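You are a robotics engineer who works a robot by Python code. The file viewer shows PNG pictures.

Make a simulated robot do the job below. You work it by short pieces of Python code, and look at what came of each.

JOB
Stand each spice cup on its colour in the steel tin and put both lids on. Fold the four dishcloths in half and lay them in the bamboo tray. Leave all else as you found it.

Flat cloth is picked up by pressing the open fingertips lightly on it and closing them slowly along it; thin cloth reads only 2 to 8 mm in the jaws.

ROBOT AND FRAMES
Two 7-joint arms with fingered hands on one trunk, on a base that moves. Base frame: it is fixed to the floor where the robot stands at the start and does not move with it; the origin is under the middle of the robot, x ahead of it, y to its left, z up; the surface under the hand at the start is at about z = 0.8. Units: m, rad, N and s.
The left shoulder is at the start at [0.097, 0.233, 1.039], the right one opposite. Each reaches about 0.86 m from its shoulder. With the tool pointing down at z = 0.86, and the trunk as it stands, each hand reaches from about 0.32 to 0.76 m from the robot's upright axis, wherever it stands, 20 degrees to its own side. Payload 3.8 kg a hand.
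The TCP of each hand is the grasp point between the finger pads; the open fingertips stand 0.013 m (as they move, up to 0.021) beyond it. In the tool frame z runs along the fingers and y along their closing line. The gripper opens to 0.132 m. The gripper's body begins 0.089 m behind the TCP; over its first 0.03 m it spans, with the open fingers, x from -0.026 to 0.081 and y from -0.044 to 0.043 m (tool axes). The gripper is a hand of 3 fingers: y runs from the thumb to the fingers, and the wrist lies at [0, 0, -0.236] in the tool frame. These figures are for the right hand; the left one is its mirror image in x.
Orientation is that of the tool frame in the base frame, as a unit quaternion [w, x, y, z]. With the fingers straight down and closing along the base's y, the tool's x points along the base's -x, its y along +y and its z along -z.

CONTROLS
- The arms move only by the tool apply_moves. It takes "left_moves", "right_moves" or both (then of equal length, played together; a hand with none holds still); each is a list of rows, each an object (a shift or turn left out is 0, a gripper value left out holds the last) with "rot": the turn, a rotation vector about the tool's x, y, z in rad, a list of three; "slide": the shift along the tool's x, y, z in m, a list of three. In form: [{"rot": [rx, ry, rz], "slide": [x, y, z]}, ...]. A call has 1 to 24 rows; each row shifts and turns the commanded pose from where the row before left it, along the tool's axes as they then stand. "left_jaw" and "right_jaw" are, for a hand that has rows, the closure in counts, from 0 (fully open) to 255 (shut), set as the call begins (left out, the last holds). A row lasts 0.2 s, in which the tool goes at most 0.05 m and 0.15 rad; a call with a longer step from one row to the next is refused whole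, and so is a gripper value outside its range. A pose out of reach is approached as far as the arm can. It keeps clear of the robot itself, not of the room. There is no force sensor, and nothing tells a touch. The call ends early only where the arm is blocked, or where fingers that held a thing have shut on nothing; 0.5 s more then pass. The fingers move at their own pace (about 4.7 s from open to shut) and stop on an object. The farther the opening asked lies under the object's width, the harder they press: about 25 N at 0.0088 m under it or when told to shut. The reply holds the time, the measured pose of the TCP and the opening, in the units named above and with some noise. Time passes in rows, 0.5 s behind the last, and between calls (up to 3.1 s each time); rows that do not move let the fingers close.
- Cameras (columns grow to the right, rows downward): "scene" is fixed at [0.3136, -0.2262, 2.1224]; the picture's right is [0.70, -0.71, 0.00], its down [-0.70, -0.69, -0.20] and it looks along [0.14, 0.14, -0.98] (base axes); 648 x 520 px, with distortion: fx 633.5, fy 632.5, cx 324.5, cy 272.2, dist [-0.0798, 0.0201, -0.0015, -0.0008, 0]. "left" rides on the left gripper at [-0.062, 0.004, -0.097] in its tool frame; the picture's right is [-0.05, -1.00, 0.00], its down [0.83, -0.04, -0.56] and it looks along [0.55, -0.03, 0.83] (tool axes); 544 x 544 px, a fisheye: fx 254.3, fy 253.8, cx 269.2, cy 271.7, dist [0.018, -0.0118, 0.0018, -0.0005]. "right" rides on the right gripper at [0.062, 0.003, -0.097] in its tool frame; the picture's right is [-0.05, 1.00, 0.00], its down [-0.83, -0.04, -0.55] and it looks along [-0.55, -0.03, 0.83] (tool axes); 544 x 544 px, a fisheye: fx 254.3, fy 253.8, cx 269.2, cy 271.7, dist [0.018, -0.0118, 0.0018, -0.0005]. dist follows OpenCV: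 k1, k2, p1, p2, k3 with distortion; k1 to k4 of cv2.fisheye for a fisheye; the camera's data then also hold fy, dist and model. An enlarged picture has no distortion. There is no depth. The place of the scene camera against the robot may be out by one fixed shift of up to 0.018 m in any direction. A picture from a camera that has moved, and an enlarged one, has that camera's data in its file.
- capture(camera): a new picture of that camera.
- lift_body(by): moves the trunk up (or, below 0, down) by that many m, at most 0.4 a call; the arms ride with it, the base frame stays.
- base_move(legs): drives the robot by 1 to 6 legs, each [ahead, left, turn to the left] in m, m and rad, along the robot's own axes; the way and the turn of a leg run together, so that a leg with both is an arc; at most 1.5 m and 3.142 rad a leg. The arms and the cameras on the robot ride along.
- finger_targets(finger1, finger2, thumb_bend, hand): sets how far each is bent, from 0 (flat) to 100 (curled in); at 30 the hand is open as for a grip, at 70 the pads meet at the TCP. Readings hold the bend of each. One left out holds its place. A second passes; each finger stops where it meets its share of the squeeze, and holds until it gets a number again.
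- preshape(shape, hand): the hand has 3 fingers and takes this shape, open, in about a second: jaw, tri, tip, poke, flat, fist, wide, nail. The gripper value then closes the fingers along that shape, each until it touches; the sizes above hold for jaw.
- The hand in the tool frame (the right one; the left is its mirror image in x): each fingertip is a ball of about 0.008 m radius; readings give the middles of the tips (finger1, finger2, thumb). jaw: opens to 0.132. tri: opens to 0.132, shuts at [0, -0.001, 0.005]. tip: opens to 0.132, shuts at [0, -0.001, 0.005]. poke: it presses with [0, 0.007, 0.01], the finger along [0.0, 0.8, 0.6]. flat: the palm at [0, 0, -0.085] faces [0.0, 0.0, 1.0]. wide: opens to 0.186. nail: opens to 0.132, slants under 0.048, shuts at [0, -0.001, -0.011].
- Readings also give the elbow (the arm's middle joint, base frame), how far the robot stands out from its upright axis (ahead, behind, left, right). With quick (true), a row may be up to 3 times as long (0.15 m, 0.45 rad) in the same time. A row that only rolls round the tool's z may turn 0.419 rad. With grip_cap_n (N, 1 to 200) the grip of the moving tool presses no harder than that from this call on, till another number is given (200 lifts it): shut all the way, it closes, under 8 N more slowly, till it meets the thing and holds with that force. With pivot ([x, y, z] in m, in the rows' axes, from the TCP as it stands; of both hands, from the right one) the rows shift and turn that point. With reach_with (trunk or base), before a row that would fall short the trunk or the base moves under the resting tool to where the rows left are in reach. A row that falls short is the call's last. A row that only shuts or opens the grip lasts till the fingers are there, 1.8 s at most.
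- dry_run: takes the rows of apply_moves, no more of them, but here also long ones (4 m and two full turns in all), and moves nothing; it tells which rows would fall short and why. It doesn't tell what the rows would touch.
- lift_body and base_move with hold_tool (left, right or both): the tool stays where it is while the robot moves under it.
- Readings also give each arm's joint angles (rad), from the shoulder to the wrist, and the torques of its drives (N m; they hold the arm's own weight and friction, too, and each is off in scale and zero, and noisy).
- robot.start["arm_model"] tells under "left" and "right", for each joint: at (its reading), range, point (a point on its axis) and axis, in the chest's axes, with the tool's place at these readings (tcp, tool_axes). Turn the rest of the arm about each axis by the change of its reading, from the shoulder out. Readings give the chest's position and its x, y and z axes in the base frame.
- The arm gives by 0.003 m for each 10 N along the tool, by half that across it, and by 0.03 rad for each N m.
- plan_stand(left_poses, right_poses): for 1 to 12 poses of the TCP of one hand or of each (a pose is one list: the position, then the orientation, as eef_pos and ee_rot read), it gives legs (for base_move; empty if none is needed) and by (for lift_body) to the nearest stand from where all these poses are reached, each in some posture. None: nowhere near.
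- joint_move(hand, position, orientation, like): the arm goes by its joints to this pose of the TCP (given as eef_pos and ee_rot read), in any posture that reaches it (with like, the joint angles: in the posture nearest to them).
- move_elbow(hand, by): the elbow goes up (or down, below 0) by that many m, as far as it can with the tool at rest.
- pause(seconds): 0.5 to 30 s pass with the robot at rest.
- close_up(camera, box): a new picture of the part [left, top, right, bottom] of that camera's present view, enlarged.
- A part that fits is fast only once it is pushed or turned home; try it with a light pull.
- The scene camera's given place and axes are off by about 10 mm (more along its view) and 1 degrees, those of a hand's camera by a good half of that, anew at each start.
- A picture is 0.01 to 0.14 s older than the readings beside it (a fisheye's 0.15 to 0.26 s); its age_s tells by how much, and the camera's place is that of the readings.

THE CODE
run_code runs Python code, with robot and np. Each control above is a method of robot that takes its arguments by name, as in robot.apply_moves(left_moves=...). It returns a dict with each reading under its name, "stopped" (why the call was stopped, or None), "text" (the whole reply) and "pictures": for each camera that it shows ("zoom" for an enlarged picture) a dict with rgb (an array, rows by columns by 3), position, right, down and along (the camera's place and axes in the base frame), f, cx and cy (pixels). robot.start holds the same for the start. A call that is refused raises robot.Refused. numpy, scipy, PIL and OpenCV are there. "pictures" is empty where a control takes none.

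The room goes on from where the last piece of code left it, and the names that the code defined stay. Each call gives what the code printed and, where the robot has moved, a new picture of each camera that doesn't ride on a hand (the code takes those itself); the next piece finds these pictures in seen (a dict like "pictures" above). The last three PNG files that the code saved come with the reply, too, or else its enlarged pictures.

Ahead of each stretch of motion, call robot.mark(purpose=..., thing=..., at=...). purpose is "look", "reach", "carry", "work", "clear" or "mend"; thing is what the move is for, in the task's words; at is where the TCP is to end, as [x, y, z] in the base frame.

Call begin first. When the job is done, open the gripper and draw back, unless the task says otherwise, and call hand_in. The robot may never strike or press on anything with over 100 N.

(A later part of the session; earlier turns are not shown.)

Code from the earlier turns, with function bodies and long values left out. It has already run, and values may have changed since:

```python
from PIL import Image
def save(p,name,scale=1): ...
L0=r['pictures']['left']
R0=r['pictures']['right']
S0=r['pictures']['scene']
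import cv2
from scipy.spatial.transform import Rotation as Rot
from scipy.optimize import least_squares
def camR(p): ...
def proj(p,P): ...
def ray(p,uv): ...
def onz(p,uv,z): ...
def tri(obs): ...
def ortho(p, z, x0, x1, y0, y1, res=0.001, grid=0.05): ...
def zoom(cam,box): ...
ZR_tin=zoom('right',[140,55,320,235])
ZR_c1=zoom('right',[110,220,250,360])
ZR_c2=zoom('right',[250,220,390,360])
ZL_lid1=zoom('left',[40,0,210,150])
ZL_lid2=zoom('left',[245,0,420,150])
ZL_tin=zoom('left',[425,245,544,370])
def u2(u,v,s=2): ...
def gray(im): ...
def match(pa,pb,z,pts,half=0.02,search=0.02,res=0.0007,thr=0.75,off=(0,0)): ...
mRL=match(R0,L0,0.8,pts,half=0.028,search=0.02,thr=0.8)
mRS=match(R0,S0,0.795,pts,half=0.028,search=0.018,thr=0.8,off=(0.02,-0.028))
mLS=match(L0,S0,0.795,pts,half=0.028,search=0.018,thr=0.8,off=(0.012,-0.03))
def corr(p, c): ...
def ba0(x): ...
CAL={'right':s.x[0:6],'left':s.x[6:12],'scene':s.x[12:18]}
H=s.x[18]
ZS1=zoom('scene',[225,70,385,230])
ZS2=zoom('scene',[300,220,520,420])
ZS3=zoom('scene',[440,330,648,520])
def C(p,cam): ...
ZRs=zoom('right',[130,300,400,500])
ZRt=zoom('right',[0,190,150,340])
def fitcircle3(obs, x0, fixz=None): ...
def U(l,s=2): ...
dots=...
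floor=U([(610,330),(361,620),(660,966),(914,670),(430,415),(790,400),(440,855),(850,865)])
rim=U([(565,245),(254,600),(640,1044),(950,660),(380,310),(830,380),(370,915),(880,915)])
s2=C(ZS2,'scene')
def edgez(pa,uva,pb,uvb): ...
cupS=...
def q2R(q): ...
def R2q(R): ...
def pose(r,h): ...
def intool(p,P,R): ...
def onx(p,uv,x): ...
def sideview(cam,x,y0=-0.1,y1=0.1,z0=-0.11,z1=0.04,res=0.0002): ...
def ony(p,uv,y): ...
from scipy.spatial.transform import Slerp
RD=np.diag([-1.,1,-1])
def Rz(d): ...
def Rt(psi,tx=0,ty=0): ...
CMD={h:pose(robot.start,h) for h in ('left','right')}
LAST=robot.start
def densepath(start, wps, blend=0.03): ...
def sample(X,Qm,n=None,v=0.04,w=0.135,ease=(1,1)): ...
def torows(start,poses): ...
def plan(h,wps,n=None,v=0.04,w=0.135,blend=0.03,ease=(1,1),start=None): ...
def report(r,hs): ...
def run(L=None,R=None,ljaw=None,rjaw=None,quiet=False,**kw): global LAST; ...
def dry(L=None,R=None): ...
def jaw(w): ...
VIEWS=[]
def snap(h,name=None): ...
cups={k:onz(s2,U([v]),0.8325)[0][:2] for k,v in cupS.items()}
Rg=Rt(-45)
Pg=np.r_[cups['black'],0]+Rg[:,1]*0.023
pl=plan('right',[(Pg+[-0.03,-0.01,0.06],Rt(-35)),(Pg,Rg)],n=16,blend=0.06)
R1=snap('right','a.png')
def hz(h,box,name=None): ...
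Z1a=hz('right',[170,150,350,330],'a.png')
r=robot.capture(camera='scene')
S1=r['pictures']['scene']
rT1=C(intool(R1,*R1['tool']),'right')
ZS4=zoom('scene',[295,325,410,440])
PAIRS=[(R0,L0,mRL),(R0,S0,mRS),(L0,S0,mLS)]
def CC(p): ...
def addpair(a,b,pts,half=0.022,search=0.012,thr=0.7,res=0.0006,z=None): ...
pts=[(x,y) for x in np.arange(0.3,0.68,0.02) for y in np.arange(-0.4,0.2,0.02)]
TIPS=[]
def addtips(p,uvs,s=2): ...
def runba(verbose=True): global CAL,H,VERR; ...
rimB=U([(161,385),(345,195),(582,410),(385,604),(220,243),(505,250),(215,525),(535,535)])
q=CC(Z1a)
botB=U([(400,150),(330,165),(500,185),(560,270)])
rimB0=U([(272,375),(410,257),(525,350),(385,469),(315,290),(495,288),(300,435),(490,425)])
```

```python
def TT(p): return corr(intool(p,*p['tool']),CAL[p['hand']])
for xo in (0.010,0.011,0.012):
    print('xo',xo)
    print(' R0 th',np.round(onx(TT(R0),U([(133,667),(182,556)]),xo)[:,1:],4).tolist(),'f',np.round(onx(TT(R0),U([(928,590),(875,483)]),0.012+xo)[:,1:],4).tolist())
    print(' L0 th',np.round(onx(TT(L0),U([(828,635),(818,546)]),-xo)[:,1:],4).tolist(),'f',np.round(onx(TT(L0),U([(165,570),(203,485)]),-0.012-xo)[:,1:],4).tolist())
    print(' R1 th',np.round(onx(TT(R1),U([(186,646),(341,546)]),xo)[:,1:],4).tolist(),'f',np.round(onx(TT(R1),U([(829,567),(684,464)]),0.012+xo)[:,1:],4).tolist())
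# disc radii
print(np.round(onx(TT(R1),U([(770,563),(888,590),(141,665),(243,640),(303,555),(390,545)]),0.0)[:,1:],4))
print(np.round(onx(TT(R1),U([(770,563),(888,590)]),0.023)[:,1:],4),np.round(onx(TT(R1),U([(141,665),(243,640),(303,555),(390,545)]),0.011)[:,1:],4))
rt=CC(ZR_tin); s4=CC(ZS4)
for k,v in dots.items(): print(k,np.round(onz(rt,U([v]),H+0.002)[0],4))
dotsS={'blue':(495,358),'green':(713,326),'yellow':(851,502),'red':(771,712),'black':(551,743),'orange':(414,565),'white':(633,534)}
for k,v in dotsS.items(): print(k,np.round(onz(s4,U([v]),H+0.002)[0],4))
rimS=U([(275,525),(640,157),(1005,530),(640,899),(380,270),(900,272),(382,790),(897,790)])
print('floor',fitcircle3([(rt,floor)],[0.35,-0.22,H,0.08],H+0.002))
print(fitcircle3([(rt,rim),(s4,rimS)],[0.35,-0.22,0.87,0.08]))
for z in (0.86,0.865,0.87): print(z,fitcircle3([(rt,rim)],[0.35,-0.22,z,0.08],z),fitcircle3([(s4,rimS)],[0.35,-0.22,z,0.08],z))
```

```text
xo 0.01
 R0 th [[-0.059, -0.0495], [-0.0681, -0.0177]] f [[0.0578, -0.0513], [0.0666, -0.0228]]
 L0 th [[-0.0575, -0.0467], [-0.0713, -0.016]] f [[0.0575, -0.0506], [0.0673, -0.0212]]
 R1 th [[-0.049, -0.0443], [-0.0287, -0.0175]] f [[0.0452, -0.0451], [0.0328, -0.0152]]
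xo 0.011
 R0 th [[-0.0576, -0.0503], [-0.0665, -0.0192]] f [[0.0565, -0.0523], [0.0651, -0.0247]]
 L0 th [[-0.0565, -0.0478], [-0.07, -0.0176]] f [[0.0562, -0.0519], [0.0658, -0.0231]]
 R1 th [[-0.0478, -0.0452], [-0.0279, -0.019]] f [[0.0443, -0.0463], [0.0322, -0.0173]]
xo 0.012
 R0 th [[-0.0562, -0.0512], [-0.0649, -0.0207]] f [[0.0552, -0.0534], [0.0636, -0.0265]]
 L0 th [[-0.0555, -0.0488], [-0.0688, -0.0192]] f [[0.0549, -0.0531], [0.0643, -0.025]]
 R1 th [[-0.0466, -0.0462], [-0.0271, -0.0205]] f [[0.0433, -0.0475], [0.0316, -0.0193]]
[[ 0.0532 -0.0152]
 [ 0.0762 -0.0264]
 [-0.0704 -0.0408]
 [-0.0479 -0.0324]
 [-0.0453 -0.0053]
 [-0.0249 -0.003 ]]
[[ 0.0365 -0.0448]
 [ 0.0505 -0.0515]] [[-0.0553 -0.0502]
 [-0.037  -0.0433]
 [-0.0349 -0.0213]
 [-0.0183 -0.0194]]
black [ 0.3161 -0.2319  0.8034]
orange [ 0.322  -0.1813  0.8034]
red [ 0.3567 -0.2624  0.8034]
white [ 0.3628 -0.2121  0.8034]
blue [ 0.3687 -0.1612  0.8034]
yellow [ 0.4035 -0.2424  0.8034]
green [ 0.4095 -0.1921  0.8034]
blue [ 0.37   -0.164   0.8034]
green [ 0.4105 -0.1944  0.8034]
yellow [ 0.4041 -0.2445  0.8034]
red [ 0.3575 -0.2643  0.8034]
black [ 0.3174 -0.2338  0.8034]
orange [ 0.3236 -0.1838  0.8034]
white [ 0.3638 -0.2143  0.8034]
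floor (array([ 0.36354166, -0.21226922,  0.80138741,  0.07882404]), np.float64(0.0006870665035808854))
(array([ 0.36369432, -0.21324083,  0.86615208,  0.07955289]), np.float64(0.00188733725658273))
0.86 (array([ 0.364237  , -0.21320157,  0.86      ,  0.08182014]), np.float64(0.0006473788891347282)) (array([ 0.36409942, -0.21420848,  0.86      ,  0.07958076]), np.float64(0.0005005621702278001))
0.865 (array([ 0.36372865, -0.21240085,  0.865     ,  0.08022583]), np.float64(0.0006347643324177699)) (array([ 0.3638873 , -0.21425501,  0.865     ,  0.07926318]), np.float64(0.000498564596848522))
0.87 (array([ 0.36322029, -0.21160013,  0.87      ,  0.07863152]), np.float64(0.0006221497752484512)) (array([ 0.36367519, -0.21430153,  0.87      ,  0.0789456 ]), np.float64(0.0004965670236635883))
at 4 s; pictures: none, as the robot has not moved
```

```python
ZRIM=0.837; ZG=0.834
Rg=Rt(-45); Pg=np.r_[0.5236,-0.1300,0]+Rg[:,1]*0.022; Pg[2]=ZG
robot.mark(purpose='reach',thing='black spice cup',at=Pg.tolist())
r=run(R=plan('right',[(Pg+[0,0,0.025],Rg),(Pg,Rg)],v=0.02))
R2=snap('right')
Z2a=hz('right',[170,170,350,350],'a.png')
r=run(R=[CMD['right']],rjaw=255,grip_cap_n=10)
print(r['right_fingertips'],r['right_bend'])
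Z2b=hz('right',[170,170,350,350],'b.png')
```

```text
5 rows
right pos [ 0.5396 -0.1147  0.8337] err [ 0.0004 -0.0003 -0.0003] rerr [ 0.003 -0.003 -0.   ] w 0.0216 q [2.325, 1.009, -1.726, 1.679, 1.869, -1.321, 0.307]
t 5.2 stopped None chest [0.0505, 0.0, 1.03]
1 rows
right pos [ 0.5397 -0.1143  0.8335] err [ 0.0005  0.0001 -0.0005] rerr [ 0.003 -0.003 -0.   ] w 0.0 q [2.325, 1.009, -1.726, 1.679, 1.869, -1.319, 0.305]
t 6.9 stopped None chest [0.0505, 0.0, 1.0299]
[[0.0118, 0.0064, 0.005], [-0.0119, 0.0055, 0.0043], [0.0003, -0.0073, 0.0028]] [71.0, 71.0, 70.0]
at 7 s; pictures: scene, a.png, b.png
```

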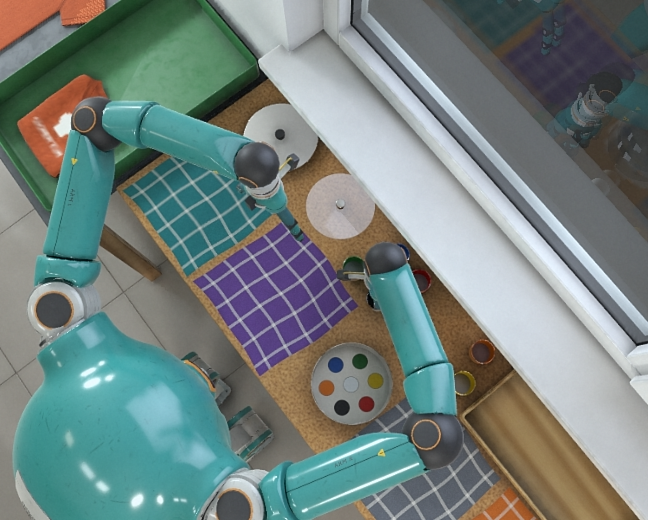

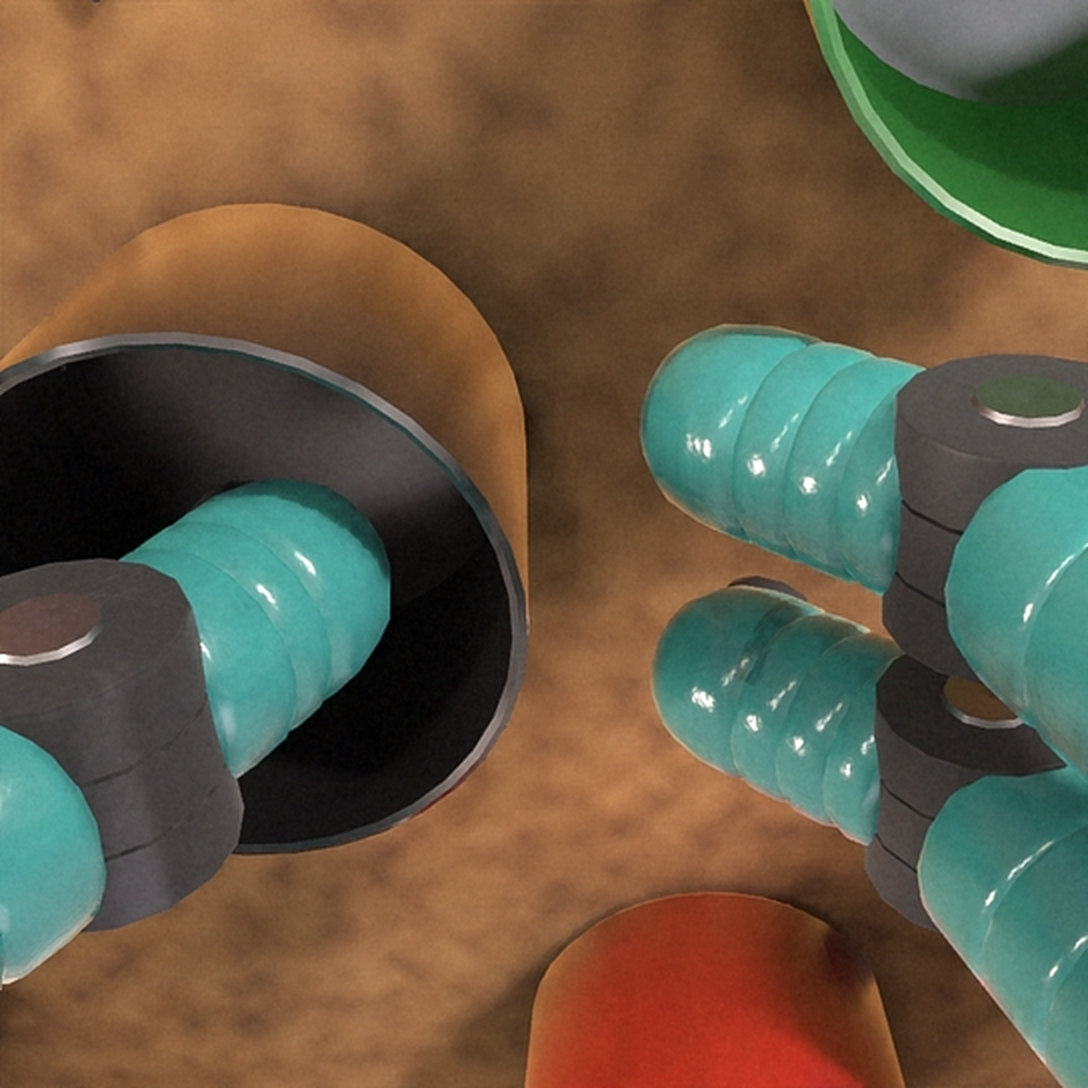

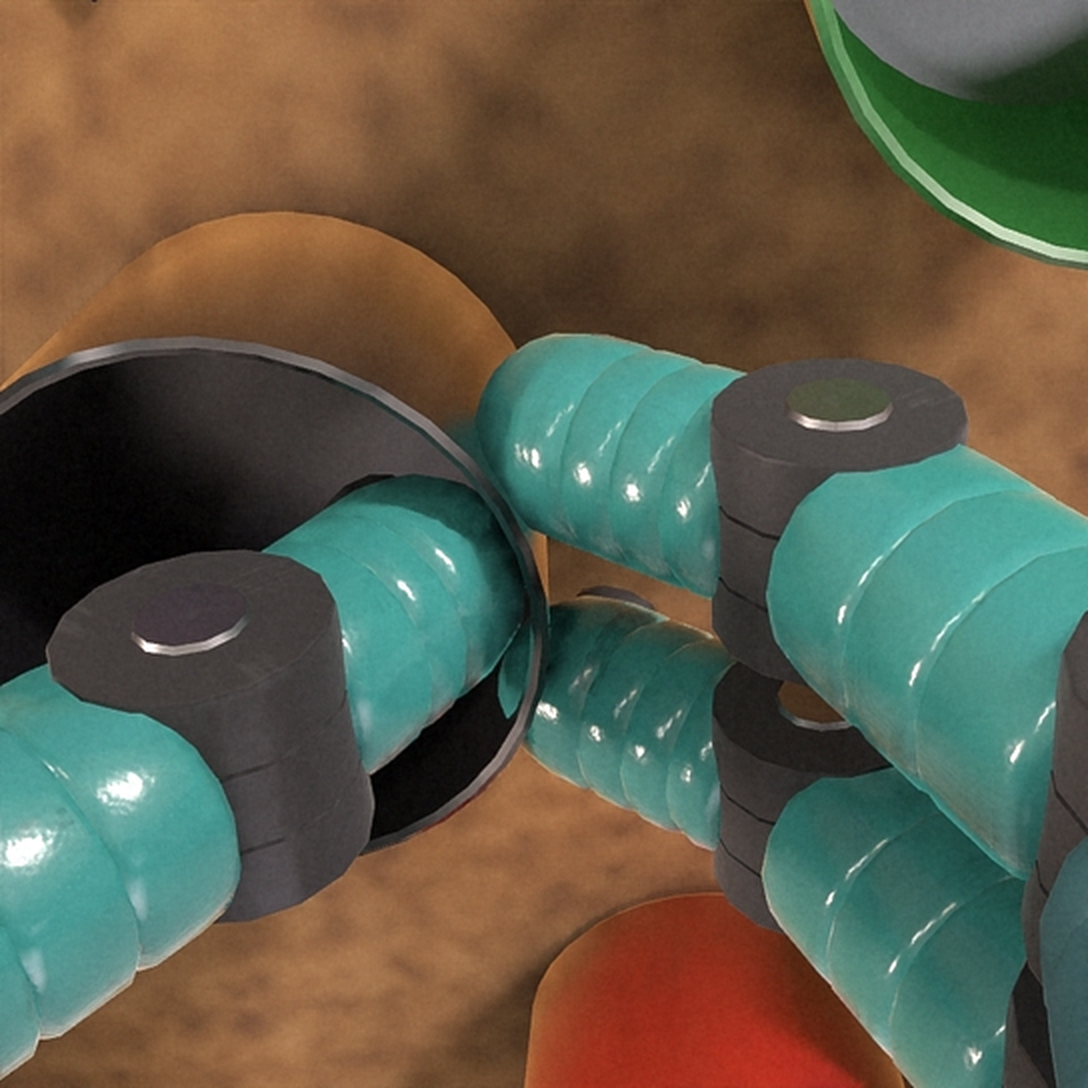

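```python
DOT={k:onz(CC(ZR_tin),U([v]),H+0.002)[0][:2] for k,v in dots.items()}
TIN=DOT['white'].copy()
def target(k,out=0.0015):
    d=DOT[k]-TIN; n=np.linalg.norm(d); return DOT[k]+(d/n*out if n>0.01 else 0)
Rp=Rt(-40); Pp=np.r_[target('black'),0]+Rp[:,1]*0.022; Pp[2]=0.836
P0,R0_=CMD['right']
hov=Pp+[0,0,0.075]
pl=plan('right',[(P0+[-0.005,0,0.09],R0_),(hov+[0.01,0,0.018],Rp),(hov,Rp)],v=0.035,blend=0.05)
dry(R=pl+[(Pp,Rp)])
robot.mark(purpose='carry',thing='black spice cup',at=Pp.tolist())
r=run(R=pl)
R3=snap('right','a.png')
Z3=hz('right',[120,130,350,360],'b.png')
print(r['right_fingertips'])
```

```text
right hand would fall short: row 12 (row 12: joint 4, 6 at its end (1 is at the shoulder); short by 0.024 m and 0.0 rad; another posture of the arm reaches the last pose; with reach_with the robot looks for a place from which the rows are in reach)
right fingertips at the last pose, as now bent (base frame): [[0.324, -0.203, 0.831], [0.341, -0.219, 0.831], [0.324, -0.221, 0.833]]
11 rows
right pos [ 0.3284 -0.2149  0.9105] err [-0.0005  0.0007 -0.0005] rerr [ 0.     0.    -0.004] w 0.0 q [2.529, 1.63, -1.59, 2.492, 2.025, -1.478, 0.476]
t 9.6 stopped None chest [0.0506, 0.0, 1.0295]
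[[0.0118, 0.0064, 0.005], [-0.0119, 0.0055, 0.0043], [0.0003, -0.0073, 0.0028]]
at 10 s; pictures: scene, a.png, b.png
```

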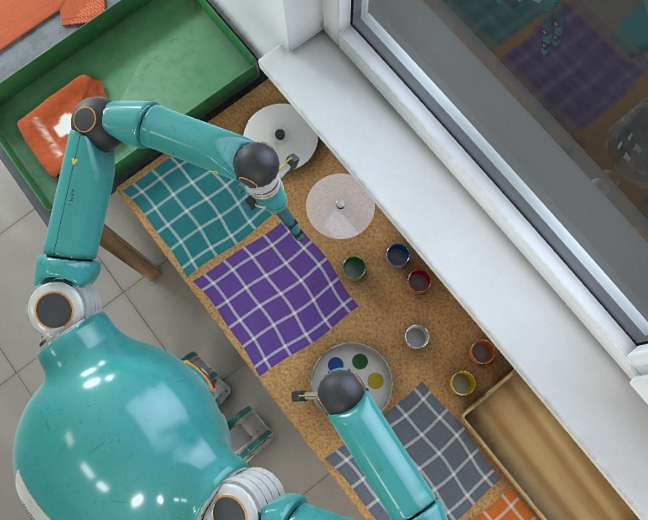

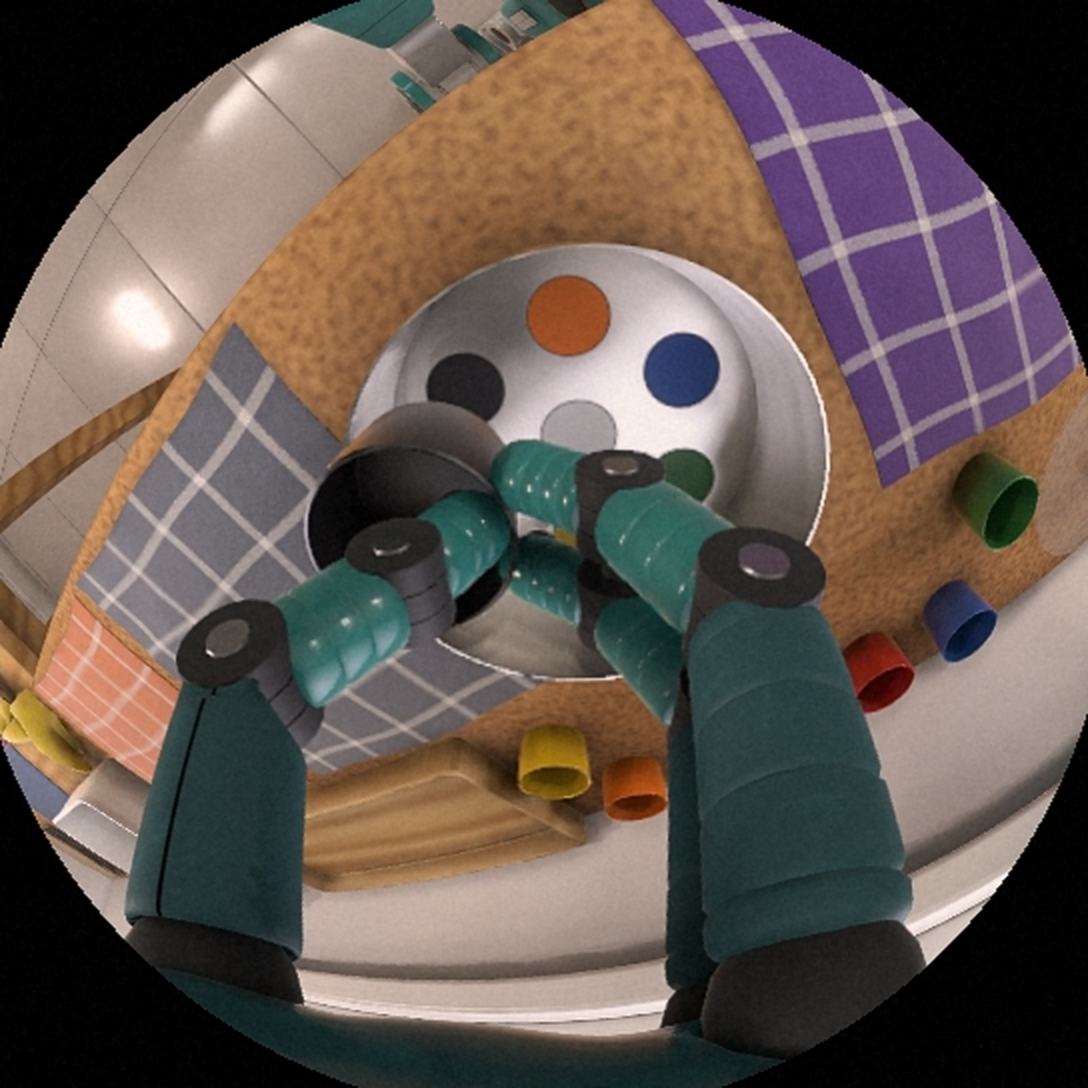

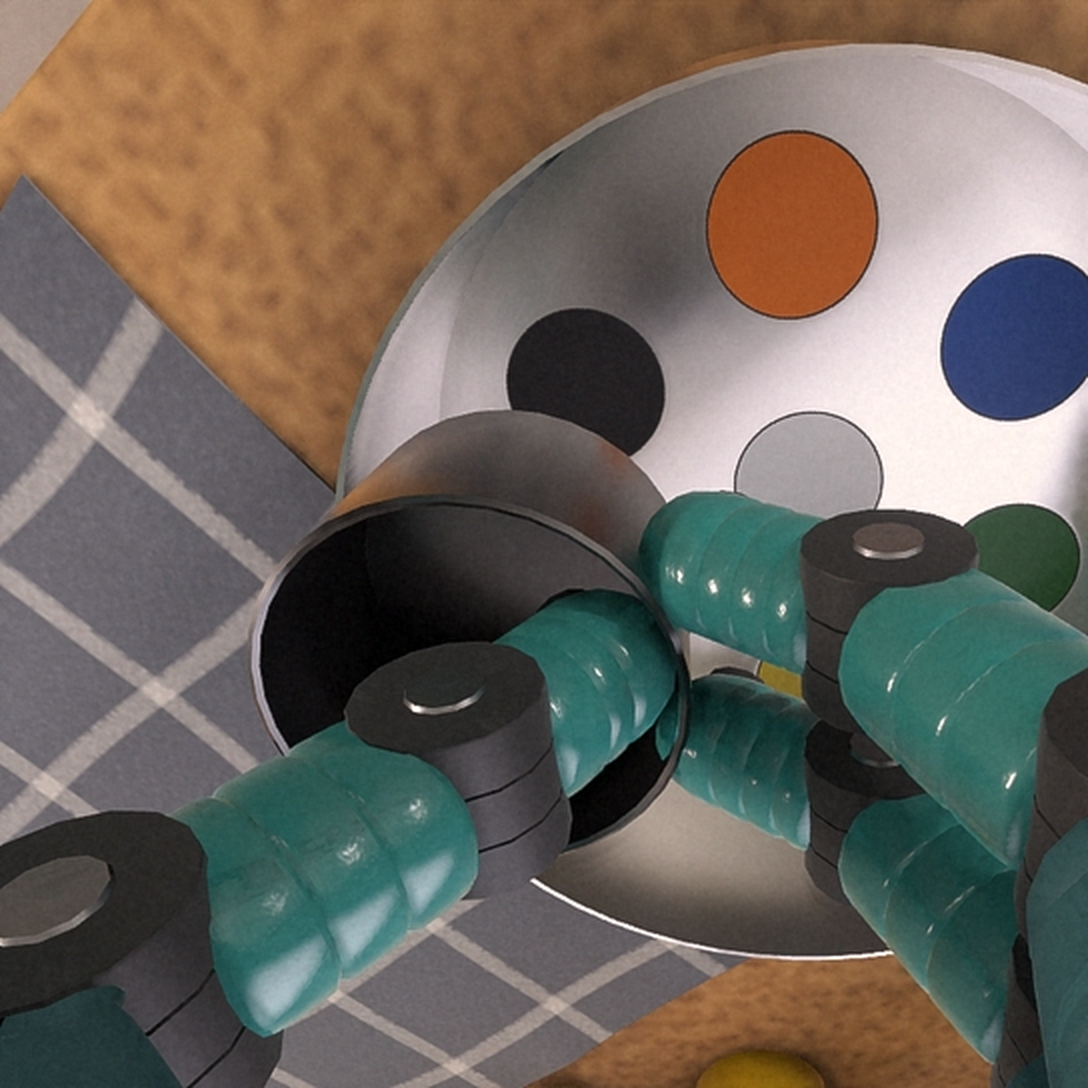

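```python
AM=robot.start['arm_model']
def fk(h,q,full=False):
    m=AM[h]; R=np.eye(3); t=np.zeros(3); pts=[]; axs=[]
    for i in range(7):
        a=np.array(m['axis'][i]); a=a/np.linalg.norm(a); p=np.array(m['point'][i])
        pts.append(R@p+t); axs.append(R@a)
        Ri=Rot.from_rotvec(a*(q[i]-m['at'][i])).as_matrix()
        t=R@(p-Ri@p)+t; R=R@Ri
    P=R@np.array(m['tcp'])+t; Rt_=R@np.array(m['tool_axes']).T
    return (P,Rt_,np.array(pts),np.array(axs)) if full else (P,Rt_)
def chest(r): return np.array(r['chest position']),np.array(r['chest axes'])
cp,ca=chest(LAST); P,R=fk('right',LAST['right_joint angles']); print(cp+ca@P, cp+ca.T@P, LAST['right_eef_pos'])
print(np.round(ca@R,3)); print(np.round(pose(LAST,'right')[1],3))
def pq(P,R): return [float(a) for a in P]+R2q(R)
ps=[]
for k,psi in (('black',-40),('orange',-100),('red',-7),('blue',140),('green',80),('yellow',30)):
    R=Rt(psi); ps.append(pq(np.r_[target(k),0.836]+R[:,1]*0.022,R))
for k in ('blue','orange'):
    R=Rt(83,tx=15); ps.append(pq(np.r_[cups[k],0.836]+Rt(83)[:,1]*0.022,R)); print(R[:,2])
r=robot.plan_stand(right_poses=ps); print(r['text'])
r=robot.plan_stand(right_poses=ps,left_poses=[pq([0.625,0.075,0.82],Rt(170,ty=-10)),pq([0.64,0.285,0.83],Rt(170,ty=-10)),pq([0.363,-0.212,0.86],Rt(120))]); print(r['text'])
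```

```text
[ 0.28887526 -0.21476578  1.21562356] [ 0.32844152 -0.21476578  0.91024747] [0.3284, -0.2149, 0.9105]
[[-0.369  0.311  0.876]
 [ 0.645  0.764  0.   ]
 [-0.67   0.565 -0.482]]
[[-0.763  0.646  0.   ]
 [ 0.646  0.763  0.   ]
 [ 0.     0.    -1.   ]]
[ 0.25688985 -0.03154211 -0.96592583]
[ 0.25688985 -0.03154211 -0.96592583]
legs: []
by: 0.0
legs: [[0.075, 0.0, 0.0], [0.0, 0.0, -0.262]]
by: 0.0
at 10 s; pictures: scene
```

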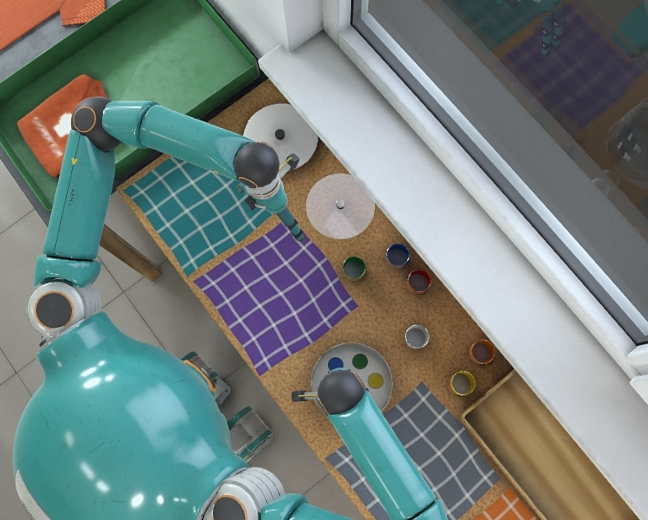

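```python
def ik(h,P,R,cp,ca,q0,it=60):
    m=AM[h]; lo,hi=np.array(m['range']).T; Pc=ca@(np.array(P)-cp); Rc=ca@R; q0=np.array(q0,float)
    def f(q):
        p,r=fk(h,q); return np.r_[(p-Pc)*1000,Rot.from_matrix(r@Rc.T).as_rotvec()*300,(q-q0)*0.15,np.maximum(0,0.25-np.minimum(q-lo,hi-q))*2]
    s=least_squares(f,np.clip(q0,lo+1e-3,hi-1e-3),bounds=(lo,hi),max_nfev=it); q=s.x
    return q,np.linalg.norm(s.fun[:6]),np.minimum(q-lo,hi-q)
def standchest(x,y,th):
    b=LAST['robot x, y, heading']; cp,ca=chest(LAST)
    Rb=Rz(np.degrees(b[2])); loc=Rb.T@(cp-[b[0],b[1],0]); Rn=Rz(th)
    return Rn@loc+[x,y,0], (Rn@Rb.T@ca.T).T
def test(st,items):
    cp,ca=standchest(*st); print('stand',st)
    for nm,h,P,R,psi in items:
        q0=np.array(robot.start[h+'_joint angles']); q0[6]=-0.34-np.radians(psi-st[2])
        q,e,mg=ik(h,P,R,cp,ca,q0); pts=fk(h,q,True)[2]
        print('  %-12s e%5.1f'%(nm,e),np.round(q,2),'margin',round(mg.min(),2),mg.argmin()+1,'elbow',np.round(cp+ca.T@pts[3],2))
items=[]
for k,psi in (('black',-40),('orange',-100),('red',20),('blue',140),('green',80),('yellow',30)):
    R=Rt(psi); items.append((k,'right',np.r_[target(k),0.836]+R[:,1]*0.022,R,psi))
for k in ('blue','orange'):
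    items.append(('pick'+k,'right',np.r_[cups[k],0.836]+Rt(83)[:,1]*0.022,Rt(83,tx=15),83))
items+=[('lid1','left',[0.625,0.075,0.82],Rt(-187+360,ty=-22),-187),('lid2','left',[0.64,0.285,0.83],Rt(173,ty=-22),-187),('lidtin','left',[0.363,-0.212,0.86],Rt(120),-240)]
items=items[:-3]+[('lid1','left',[0.625,0.075,0.82],Rt(83,tx=22),83),('lid2','left',[0.64,0.285,0.83],Rt(83,tx=22),83),('lidtin','left',[0.363,-0.212,0.86],Rt(83),83),('lid1R','right',[0.625,0.075,0.82],Rt(83,tx=22),83)]
for st in ((-0.004,0,0),(-0.06,0,-7),(-0.06,0.03,-14),(-0.05,-0.04,-7)): test(st,items)
```

```text
stand (-0.004, 0, 0)
  black        e  3.7 [ 1.26  1.18 -0.34  2.51  1.71 -2.01  0.65] margin 0.0 4 elbow [ 0.29 -0.48  0.94]
  orange       e  0.0 [ 2.41  1.45 -1.74  2.5   1.77 -1.28  1.66] margin 0.01 4 elbow [ 0.29 -0.47  1.15]
  red          e  0.0 [ 2.63  1.65 -2.05  2.49  1.76 -1.26 -0.68] margin 0.02 4 elbow [ 0.23 -0.5   1.16]
  blue         e  0.0 [ 2.49  1.4  -1.84  2.45  1.79 -1.23 -2.55] margin 0.06 4 elbow [ 0.3  -0.45  1.17]
  green        e  0.0 [ 2.32  1.42 -1.67  2.34  1.77 -1.33 -1.61] margin 0.17 4 elbow [ 0.3  -0.47  1.14]
  yellow       e  0.0 [ 2.32  1.54 -1.71  2.34  1.77 -1.33 -0.86] margin 0.18 4 elbow [ 0.27 -0.49  1.14]
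  pickblue     e  0.0 [ 2.29  0.95 -1.67  1.65  1.58 -1.27 -1.81] margin 0.68 1 elbow [ 0.39 -0.34  1.12]
  pickorange   e  0.0 [ 2.2   1.59 -1.72  1.79  1.61 -1.18 -2.34] margin 0.67 7 elbow [ 0.26 -0.5   1.12]
  lid1         e  0.0 [ 2.2   0.93 -1.61  1.66 -1.74  1.18  1.16] margin 0.77 1 elbow [0.4  0.34 1.1 ]
  lid2         e  0.0 [ 1.92  1.38 -1.35  1.68 -1.68  1.17  0.68] margin 0.83 4 elbow [0.31 0.47 1.07]
  lidtin       e  0.0 [ 2.72  0.14 -1.78  1.35 -0.88  1.18  1.43] margin 0.25 1 elbow [0.34 0.07 1.19]
  lid1R        e  0.0 [ 2.32  0.42 -1.68  1.21  1.51 -1.27 -1.69] margin 0.65 1 elbow [ 0.41 -0.18  1.1 ]
stand (-0.06, 0, -7)
  black        e  0.0 [ 2.29  1.33 -1.62  2.26  1.78 -1.34  0.37] margin 0.26 4 elbow [ 0.21 -0.48  1.13]
  orange       e  0.0 [ 2.3   1.21 -1.61  2.19  1.78 -1.34  1.47] margin 0.32 4 elbow [ 0.24 -0.46  1.13]
  red          e  0.0 [ 2.27  1.38 -1.64  2.19  1.78 -1.35 -0.8 ] margin 0.33 4 elbow [ 0.2  -0.49  1.13]
  blue         e  0.0 [ 2.3   1.18 -1.62  2.14  1.79 -1.34 -2.73] margin 0.27 7 elbow [ 0.24 -0.45  1.13]
  green        e  0.0 [ 2.28  1.16 -1.63  2.01  1.8  -1.35 -1.8 ] margin 0.5 4 elbow [ 0.25 -0.45  1.13]
  yellow       e  0.0 [ 2.27  1.25 -1.64  2.01  1.8  -1.36 -1.02] margin 0.51 4 elbow [ 0.23 -0.47  1.13]
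  pickblue     e  0.0 [ 2.27  0.63 -1.64  1.18  1.65 -1.28 -2.1 ] margin 0.69 1 elbow [ 0.33 -0.3   1.1 ]
  pickorange   e  0.0 [ 2.17  1.22 -1.66  1.4   1.68 -1.19 -2.49] margin 0.51 7 elbow [ 0.24 -0.47  1.11]
  lid1         e  0.0 [ 2.02  1.03 -1.39  1.54 -1.8   1.28  1.02] margin 0.73 6 elbow [0.37 0.33 1.06]
  lid2         e  0.0 [ 1.88  1.45 -1.34  1.53 -1.63  1.15  0.57] margin 0.86 6 elbow [0.3  0.45 1.07]
  lidtin       e  0.0 [ 2.65  0.28 -1.86  1.33 -0.89  1.2   1.37] margin 0.31 1 elbow [0.32 0.07 1.19]
  lid1R        e  0.0 [ 2.31 -0.02 -1.77  0.4   1.77 -1.23 -2.21] margin 0.36 4 elbow [ 0.3  -0.1   1.06]
stand (-0.06, 0.03, -14)
  black        e  0.0 [ 2.29  1.23 -1.62  2.15  1.79 -1.34  0.24] margin 0.37 4 elbow [ 0.17 -0.46  1.13]
  orange       e  0.0 [ 2.3   1.12 -1.61  2.09  1.79 -1.34  1.34] margin 0.43 4 elbow [ 0.2  -0.44  1.13]
  red          e  0.0 [ 2.27  1.27 -1.64  2.07  1.79 -1.35 -0.93] margin 0.45 4 elbow [ 0.16 -0.47  1.13]
  blue         e  0.0 [ 2.08  1.07 -1.33  2.03  1.71 -1.52 -2.83] margin 0.17 7 elbow [ 0.22 -0.44  1.08]
  green        e  0.0 [ 2.29  1.06 -1.62  1.9   1.81 -1.36 -1.93] margin 0.62 4 elbow [ 0.22 -0.42  1.13]
  yellow       e  0.0 [ 2.27  1.13 -1.63  1.88  1.81 -1.36 -1.15] margin 0.63 4 elbow [ 0.2  -0.44  1.13]
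  pickblue     e  0.0 [ 2.29  0.48 -1.65  1.01  1.7  -1.26 -2.25] margin 0.68 1 elbow [ 0.3  -0.27  1.1 ]
  pickorange   e  0.0 [ 2.17  1.03 -1.63  1.18  1.72 -1.21 -2.64] margin 0.36 7 elbow [ 0.22 -0.43  1.1 ]
  lid1         e238.7 [ 2.57  0.75 -2.57  1.96 -2.86  0.57 -3.  ] margin 0.0 3 elbow [0.39 0.21 1.18]
  lid2         e335.8 [ 2.56  0.67 -2.57  2.51 -2.49  1.45 -3.  ] margin 0.0 3 elbow [0.39 0.18 1.17]
  lidtin       e 73.2 [ 2.97  0.06 -2.57  1.37 -2.86 -0.87 -2.47] margin 0.0 1 elbow [0.24 0.01 1.23]
  lid1R        e  8.8 [ 2.3  -0.18 -1.61  0.19  1.65 -1.23 -2.37] margin 0.16 4 elbow [ 0.27 -0.06  1.04]
stand (-0.05, -0.04, -7)
  black        e  0.0 [ 2.31  1.21 -1.61  2.27  1.78 -1.33  0.51] margin 0.24 4 elbow [ 0.25 -0.5   1.14]
  orange       e  0.0 [ 2.32  1.1  -1.6   2.19  1.79 -1.33  1.59] margin 0.32 4 elbow [ 0.27 -0.47  1.14]
  red          e  0.0 [ 2.29  1.28 -1.62  2.21  1.78 -1.34 -0.66] margin 0.3 4 elbow [ 0.23 -0.51  1.13]
  blue         e  0.0 [ 2.32  1.06 -1.6   2.14  1.79 -1.33 -2.62] margin 0.38 4 elbow [ 0.28 -0.46  1.14]
  green        e  0.0 [ 2.3   1.06 -1.61  2.02  1.8  -1.34 -1.69] margin 0.49 4 elbow [ 0.28 -0.46  1.13]
  yellow       e  0.0 [ 2.29  1.16 -1.62  2.03  1.8  -1.35 -0.9 ] margin 0.48 4 elbow [ 0.26 -0.48  1.13]
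  pickblue     e  0.0 [ 2.31  0.55 -1.68  1.16  1.69 -1.26 -2.04] margin 0.65 1 elbow [ 0.34 -0.31  1.11]
  pickorange   e  0.0 [ 2.21  1.19 -1.68  1.49  1.66 -1.19 -2.36] margin 0.64 7 elbow [ 0.25 -0.5   1.11]
  lid1         e  0.0 [ 1.95  1.14 -1.33  1.64 -1.82  1.29  0.99] margin 0.72 6 elbow [0.37 0.33 1.06]
  lid2         e  0.0 [ 1.89  1.54 -1.4   1.54 -1.57  1.1   0.48] margin 0.91 6 elbow [0.29 0.43 1.08]
  lidtin       e  0.0 [ 2.72  0.39 -1.92  1.54 -0.87  1.1   1.4 ] margin 0.25 1 elbow [0.33 0.06 1.21]
  lid1R        e  8.5 [ 2.29 -0.18 -1.6   0.19  1.61 -1.27 -2.26] margin 0.16 4 elbow [ 0.29 -0.09  1.04]
at 10 s; pictures: none, as the robot has not moved
```

```python
robot.mark(purpose='carry',thing='black spice cup',at=Pp.tolist())
r=robot.base_move(legs=[[-0.056,0,-0.119]],hold_tool='right'); LAST=r
print(r['text'])
CMD['left']=pose(r,'left'); report(r,['right'])
R4=snap('right','a.png'); L1=snap('left','c.png')
Z4=hz('right',[120,110,390,380],'b.png')
```

```text
time: 11.6
left_eef_pos: [0.4467, 0.0733, 0.9287]
left_ee_rot: [-0.002, 0.062, 0.998, 0.003]
left_gripper_width: 0.1319
left_shape: jaw
left_bend: [30.0, 30.0, 30.0]
left_fingertips: [[-0.0116, 0.0748, 0.0054], [0.0117, 0.0739, 0.0053], [-0.0007, -0.0757, 0.0038]]
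left_joint angles: [2.222, 1.121, -1.279, 1.822, -1.278, 1.686, -0.353]
left_joint torques: [14.04, 3.19, 6.18, -0.59, 0.08, -0.22, 0.07]
left_elbow: [0.3528, 0.353, 1.1241]
right_eef_pos: [0.329, -0.2147, 0.9109]
right_ee_rot: [0.0, 0.343, 0.939, -0.001]
right_gripper_width: 0.0
right_shape: jaw
right_bend: [71.0, 71.0, 70.0]
right_fingertips: [[0.0118, 0.0048, 0.0056], [-0.0121, 0.0057, 0.0045], [0.0003, -0.0073, 0.0028]]
right_joint angles: [2.48, 1.379, -1.62, 2.201, 1.972, -1.452, 0.302]
right_joint torques: [9.84, -0.29, 4.91, -2.25, -0.12, 0.09, -0.01]
right_elbow: [0.1891, -0.4779, 1.1709]
trunk travel left (down, up): [-0.33, 0.151]
robot x, y, heading: [-0.057, 0.005, -0.118]
stands out: [0.58, 0.28, 0.46, 0.52]
chest position: [-0.0059, -0.0026, 1.0303]
chest axes: [[0.8551, -0.1011, -0.5084], [0.1174, 0.9931, 0.0], [0.5049, -0.0597, 0.8611]]
right pos [ 0.329  -0.2147  0.9109] err [ 0.0001  0.0009 -0.0001] rerr [-0.002  0.001 -0.002] w 0.0 q [2.48, 1.379, -1.62, 2.201, 1.972, -1.452, 0.302]
t 11.6 stopped None chest [-0.0059, -0.0026, 1.0303]
at 12 s; pictures: scene, a.png, c.png, b.png
```

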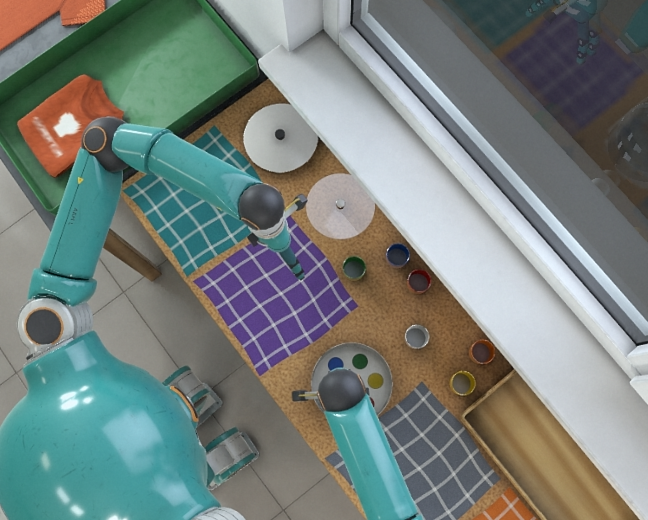

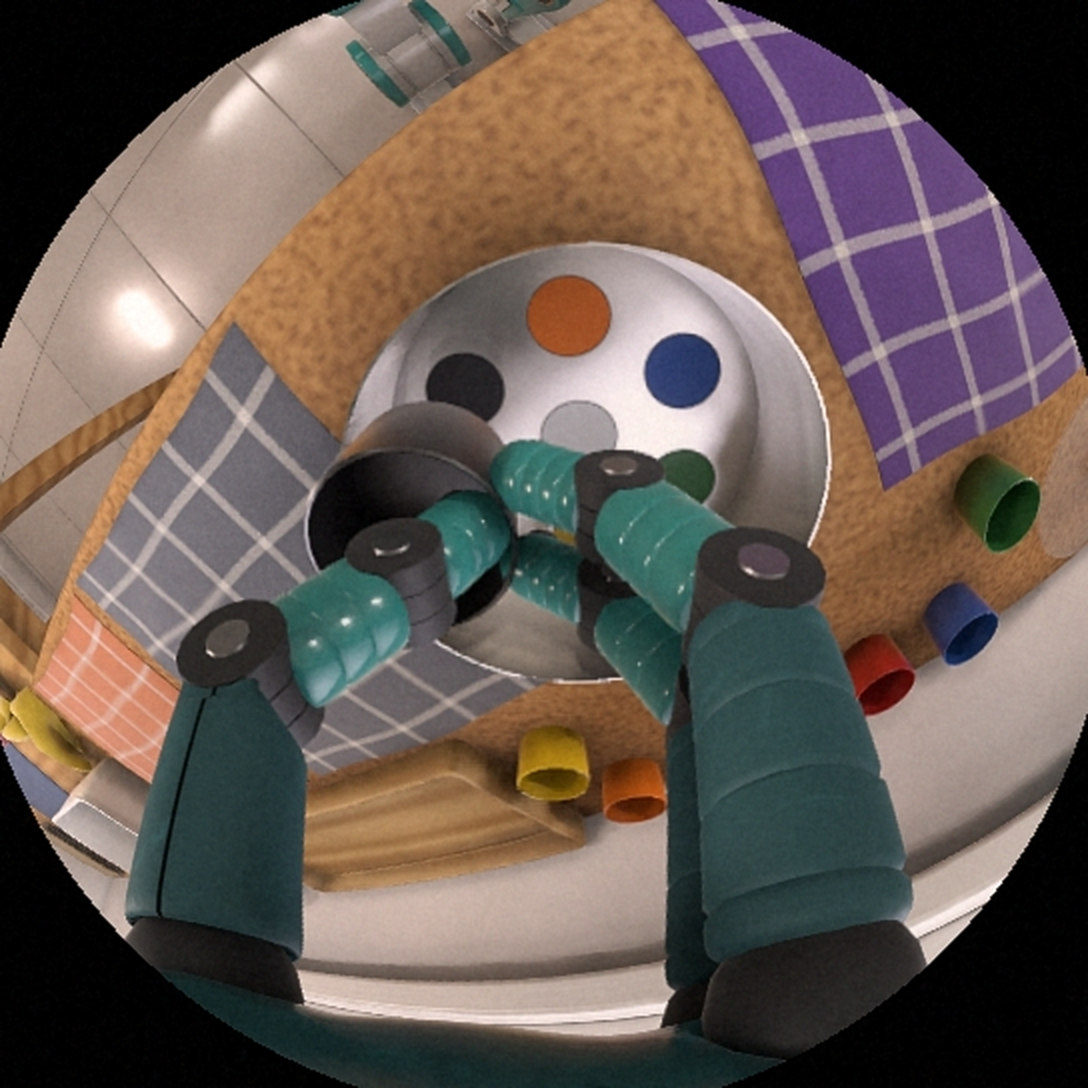

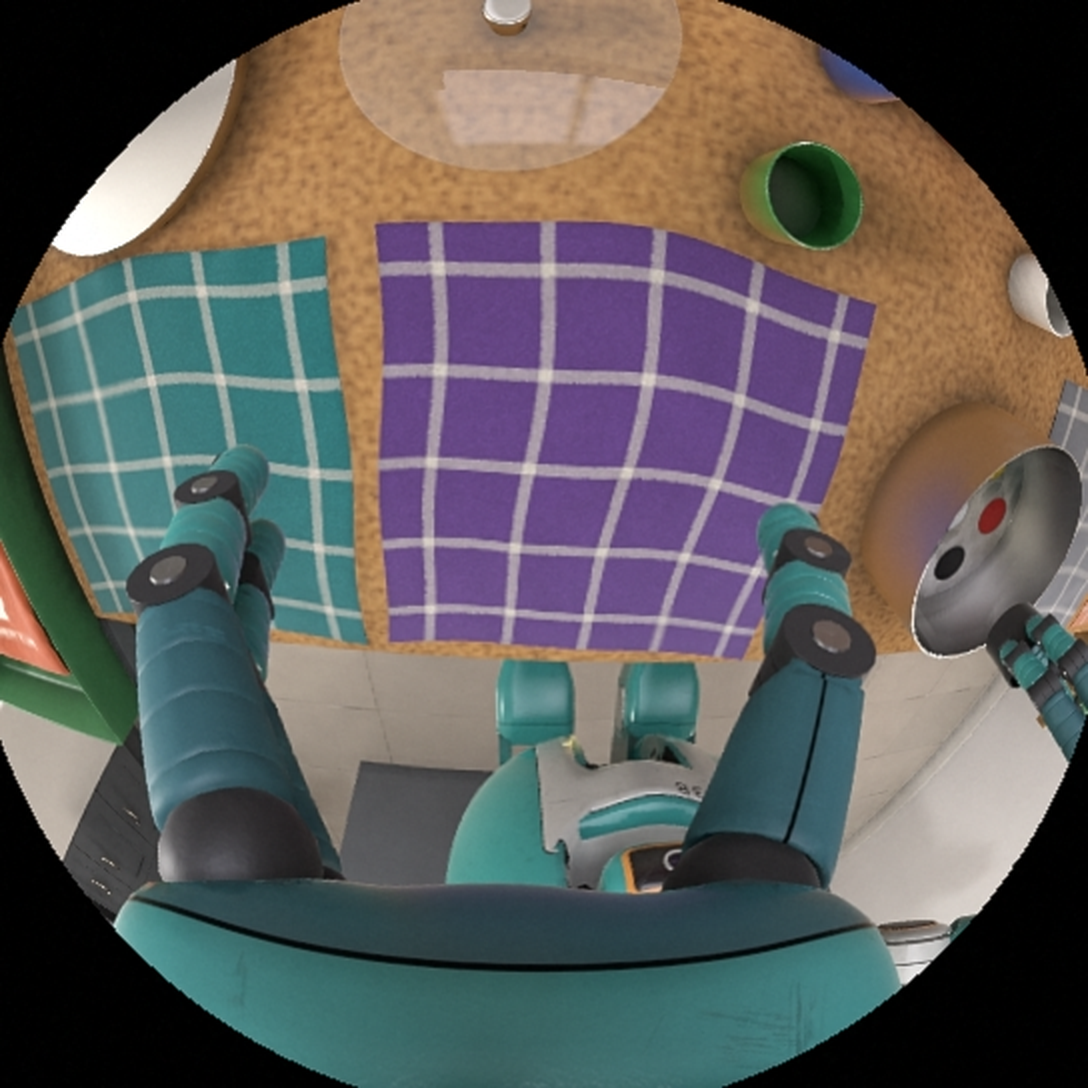

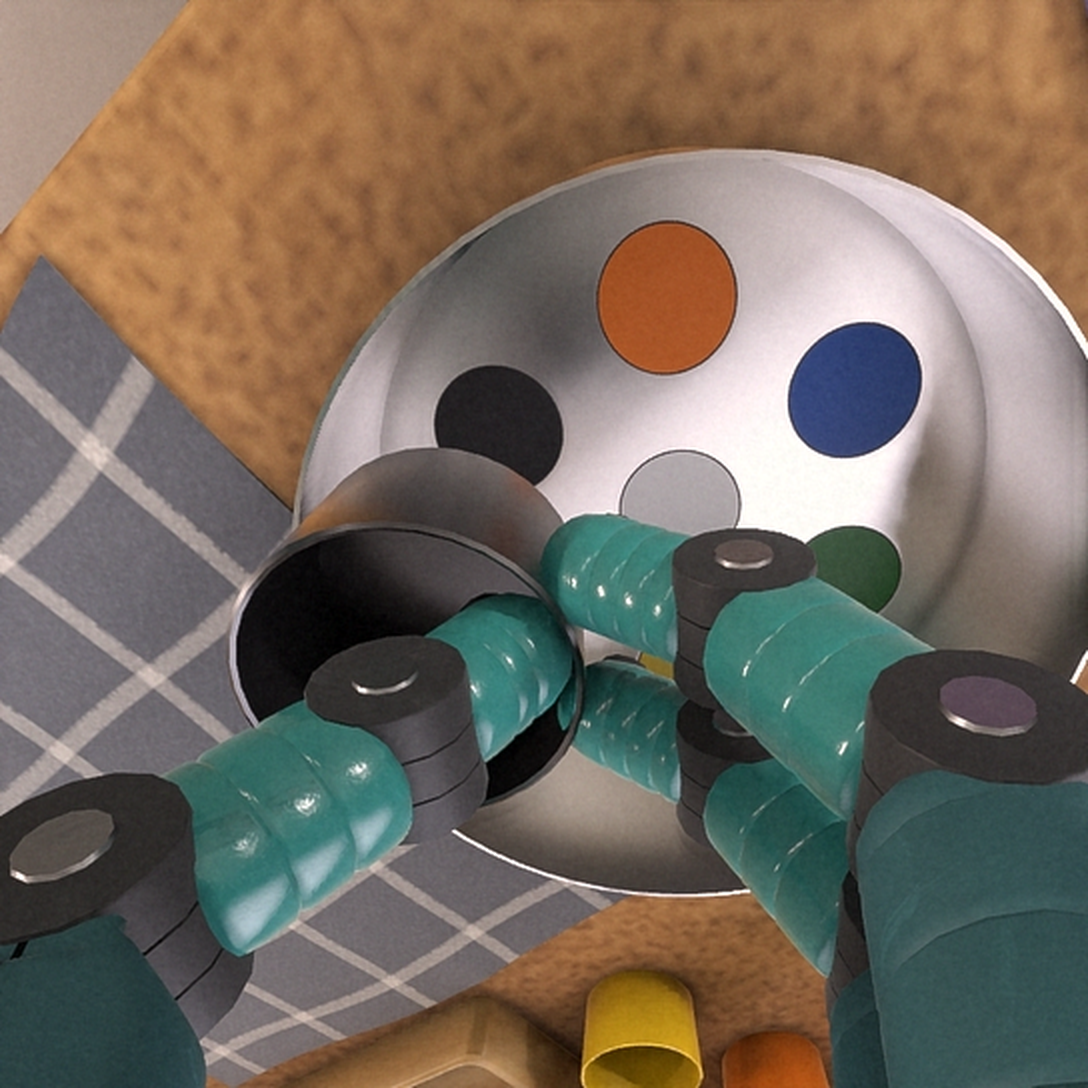

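```python
pts=[(x,y) for x in np.arange(0.24,0.68,0.02) for y in np.arange(-0.6,0.4,0.02)]
addpair(R4,R0,pts); addpair(R4,S1,pts,half=0.026); addpair(L1,L0,pts,half=0.026); addpair(L1,R0,pts,half=0.026); addpair(R2,R1,pts,half=0.016,res=0.0004); addpair(R4,R1,pts)
addtips(Z2a,[(735,418),(730,665),(298,572)])
runba()
RC,RB,HC=0.0238,0.0213,0.036
def circ(c,n,r,k=120):
    n=n/np.linalg.norm(n); a=np.cross(n,[1,0.3,0.1]); a/=np.linalg.norm(a); b=np.cross(n,a); t=np.linspace(0,2*np.pi,k)
    return c+r*(np.cos(t)[:,None]*a+np.sin(t)[:,None]*b)
def onplane(p,uv,c,n):
    d=ray(p,uv); t=((c-p['position'])@n)/(d@n); return p['position']+d*t[:,None]
def fitcup(p,rim,bot,c0):
    q=CC(p)
    def f(x):
        n=np.array([x[3],x[4],1]); n/=np.linalg.norm(n); c=x[:3]
        r1=np.linalg.norm(onplane(q,rim,c,n)-c,axis=1)-RC
        r2=np.linalg.norm(onplane(q,bot,c-n*HC,n)-(c-n*HC),axis=1)-RB if bot is not None else []
        return np.r_[r1,r2,x[3:]*0.001]
    s=least_squares(f,np.r_[c0,0,0]); x=s.x; n=np.array([x[3],x[4],1]); n/=np.linalg.norm(n)
    print('rim',np.round(x[:3],4),'bottom',np.round(x[:3]-n*HC,4),'tilt deg',np.round(np.degrees(x[3:]),1),'res',np.round(np.abs(s.fun).max(),5))
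    return x[:3],n
def overlay(p,curves,name,s=2,col=(0,255,0)):
    im=np.array(Image.fromarray(p['rgb']).resize((p['rgb'].shape[1]*s,p['rgb'].shape[0]*s),Image.LANCZOS)); q=CC(p)
    for c in curves:
        for u,v in (proj(q,c)+0.5)*s-0.5:
            if abs(u)<5000 and abs(v)<5000: cv2.circle(im,(int(round(u)),int(round(v))),1,col,-1)
    save(im,name)
c,n=fitcup(Z4,U([(229,655),(252,583),(310,538),(385,523),(470,538),(545,587),(584,690),(560,762),(490,805),(250,722)]),U([(440,448),(380,462),(500,462),(550,503)]),[0.315,-0.232,0.914])
for k,v in {'orange':(667,297),'blue':(855,389),'black':(499,429),'white':(680,502)}.items(): print(k,np.round(onz(CC(Z4),U([v]),H+0.002)[0],4),np.round(onz(CC(ZR_tin),U([dots[k]]),H+0.002)[0],4))
print(fitcircle3([(CC(Z4),U([(293,520),(360,330),(520,202),(740,150),(960,205),(1080,330),(680,897),(460,835)]))],[0.36,-0.21,0.866,0.08],0.866))
overlay(Z4,[circ(c,n,RC),circ(c-n*HC,n,RB)],'a.png')
print(LAST['right_eef_pos'])
```

```text
pair 149 [ 0.0011 -0.0001]
pair 79 [ 0.0018 -0.0023]
pair 310 [0.0013 0.0012]
pair 211 [-0.0044  0.0041]
pair 130 [0.0002 0.0017]
pair 49 [-0.0004 -0.0013]
right [-0.0158  0.002   0.0032  0.0069 -0.0015  0.0069] +- [0.0022 0.0026 0.0027 0.0004 0.0003 0.0006]
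left [ 0.0052  0.0247  0.0025  0.0031  0.0013 -0.0091] +- [0.0032 0.0033 0.003  0.0007 0.0005 0.0007]
scene [ 0.0106 -0.0203  0.0004 -0.0016  0.005   0.0117] +- [0.0045 0.0049 0.0032 0.0065 0.0061 0.0054]
H 0.8022731902323871 0.001372722760686149 rms 0.29109677491246955
right [ 0.3967 -0.1812  1.0255] [-0.0046  0.0026 -0.0036  0.0013  0.0004 -0.0017]
left [0.4904 0.1285 0.929 ] [-0.0018 -0.0014  0.0014 -0.0026  0.0012  0.0041]
right [ 0.5399 -0.12    0.8944] [-0.0007 -0.0027 -0.002   0.0004 -0.0013 -0.0019]
right [ 0.329  -0.2147  0.9109] [ 0.0009 -0.0016 -0.002   0.0024 -0.0008 -0.0023]
left [0.4467 0.0733 0.9287] [-0.0006  0.0001  0.0015 -0.0018  0.0013  0.0036]
right [ 0.5396 -0.1147  0.8337] [ 0.0011 -0.0027 -0.0005  0.0005 -0.0009 -0.0017]
rim [ 0.3167 -0.2311  0.9149] bottom [ 0.3164 -0.232   0.8789] tilt deg [0.5 1.4] res 0.0004
orange [ 0.3209 -0.1807  0.8043] [ 0.322  -0.1808  0.8043]
blue [ 0.3679 -0.1606  0.8043] [ 0.3687 -0.1609  0.8043]
black [ 0.3148 -0.2314  0.8043] [ 0.3161 -0.2313  0.8043]
white [ 0.3607 -0.2108  0.8043] [ 0.3627 -0.2117  0.8043]
(array([ 0.36273744, -0.21220824,  0.866     ,  0.08104355]), np.float64(0.0006043257771953803))
[0.329, -0.2147, 0.9109]
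at 12 s; pictures: a.png
```

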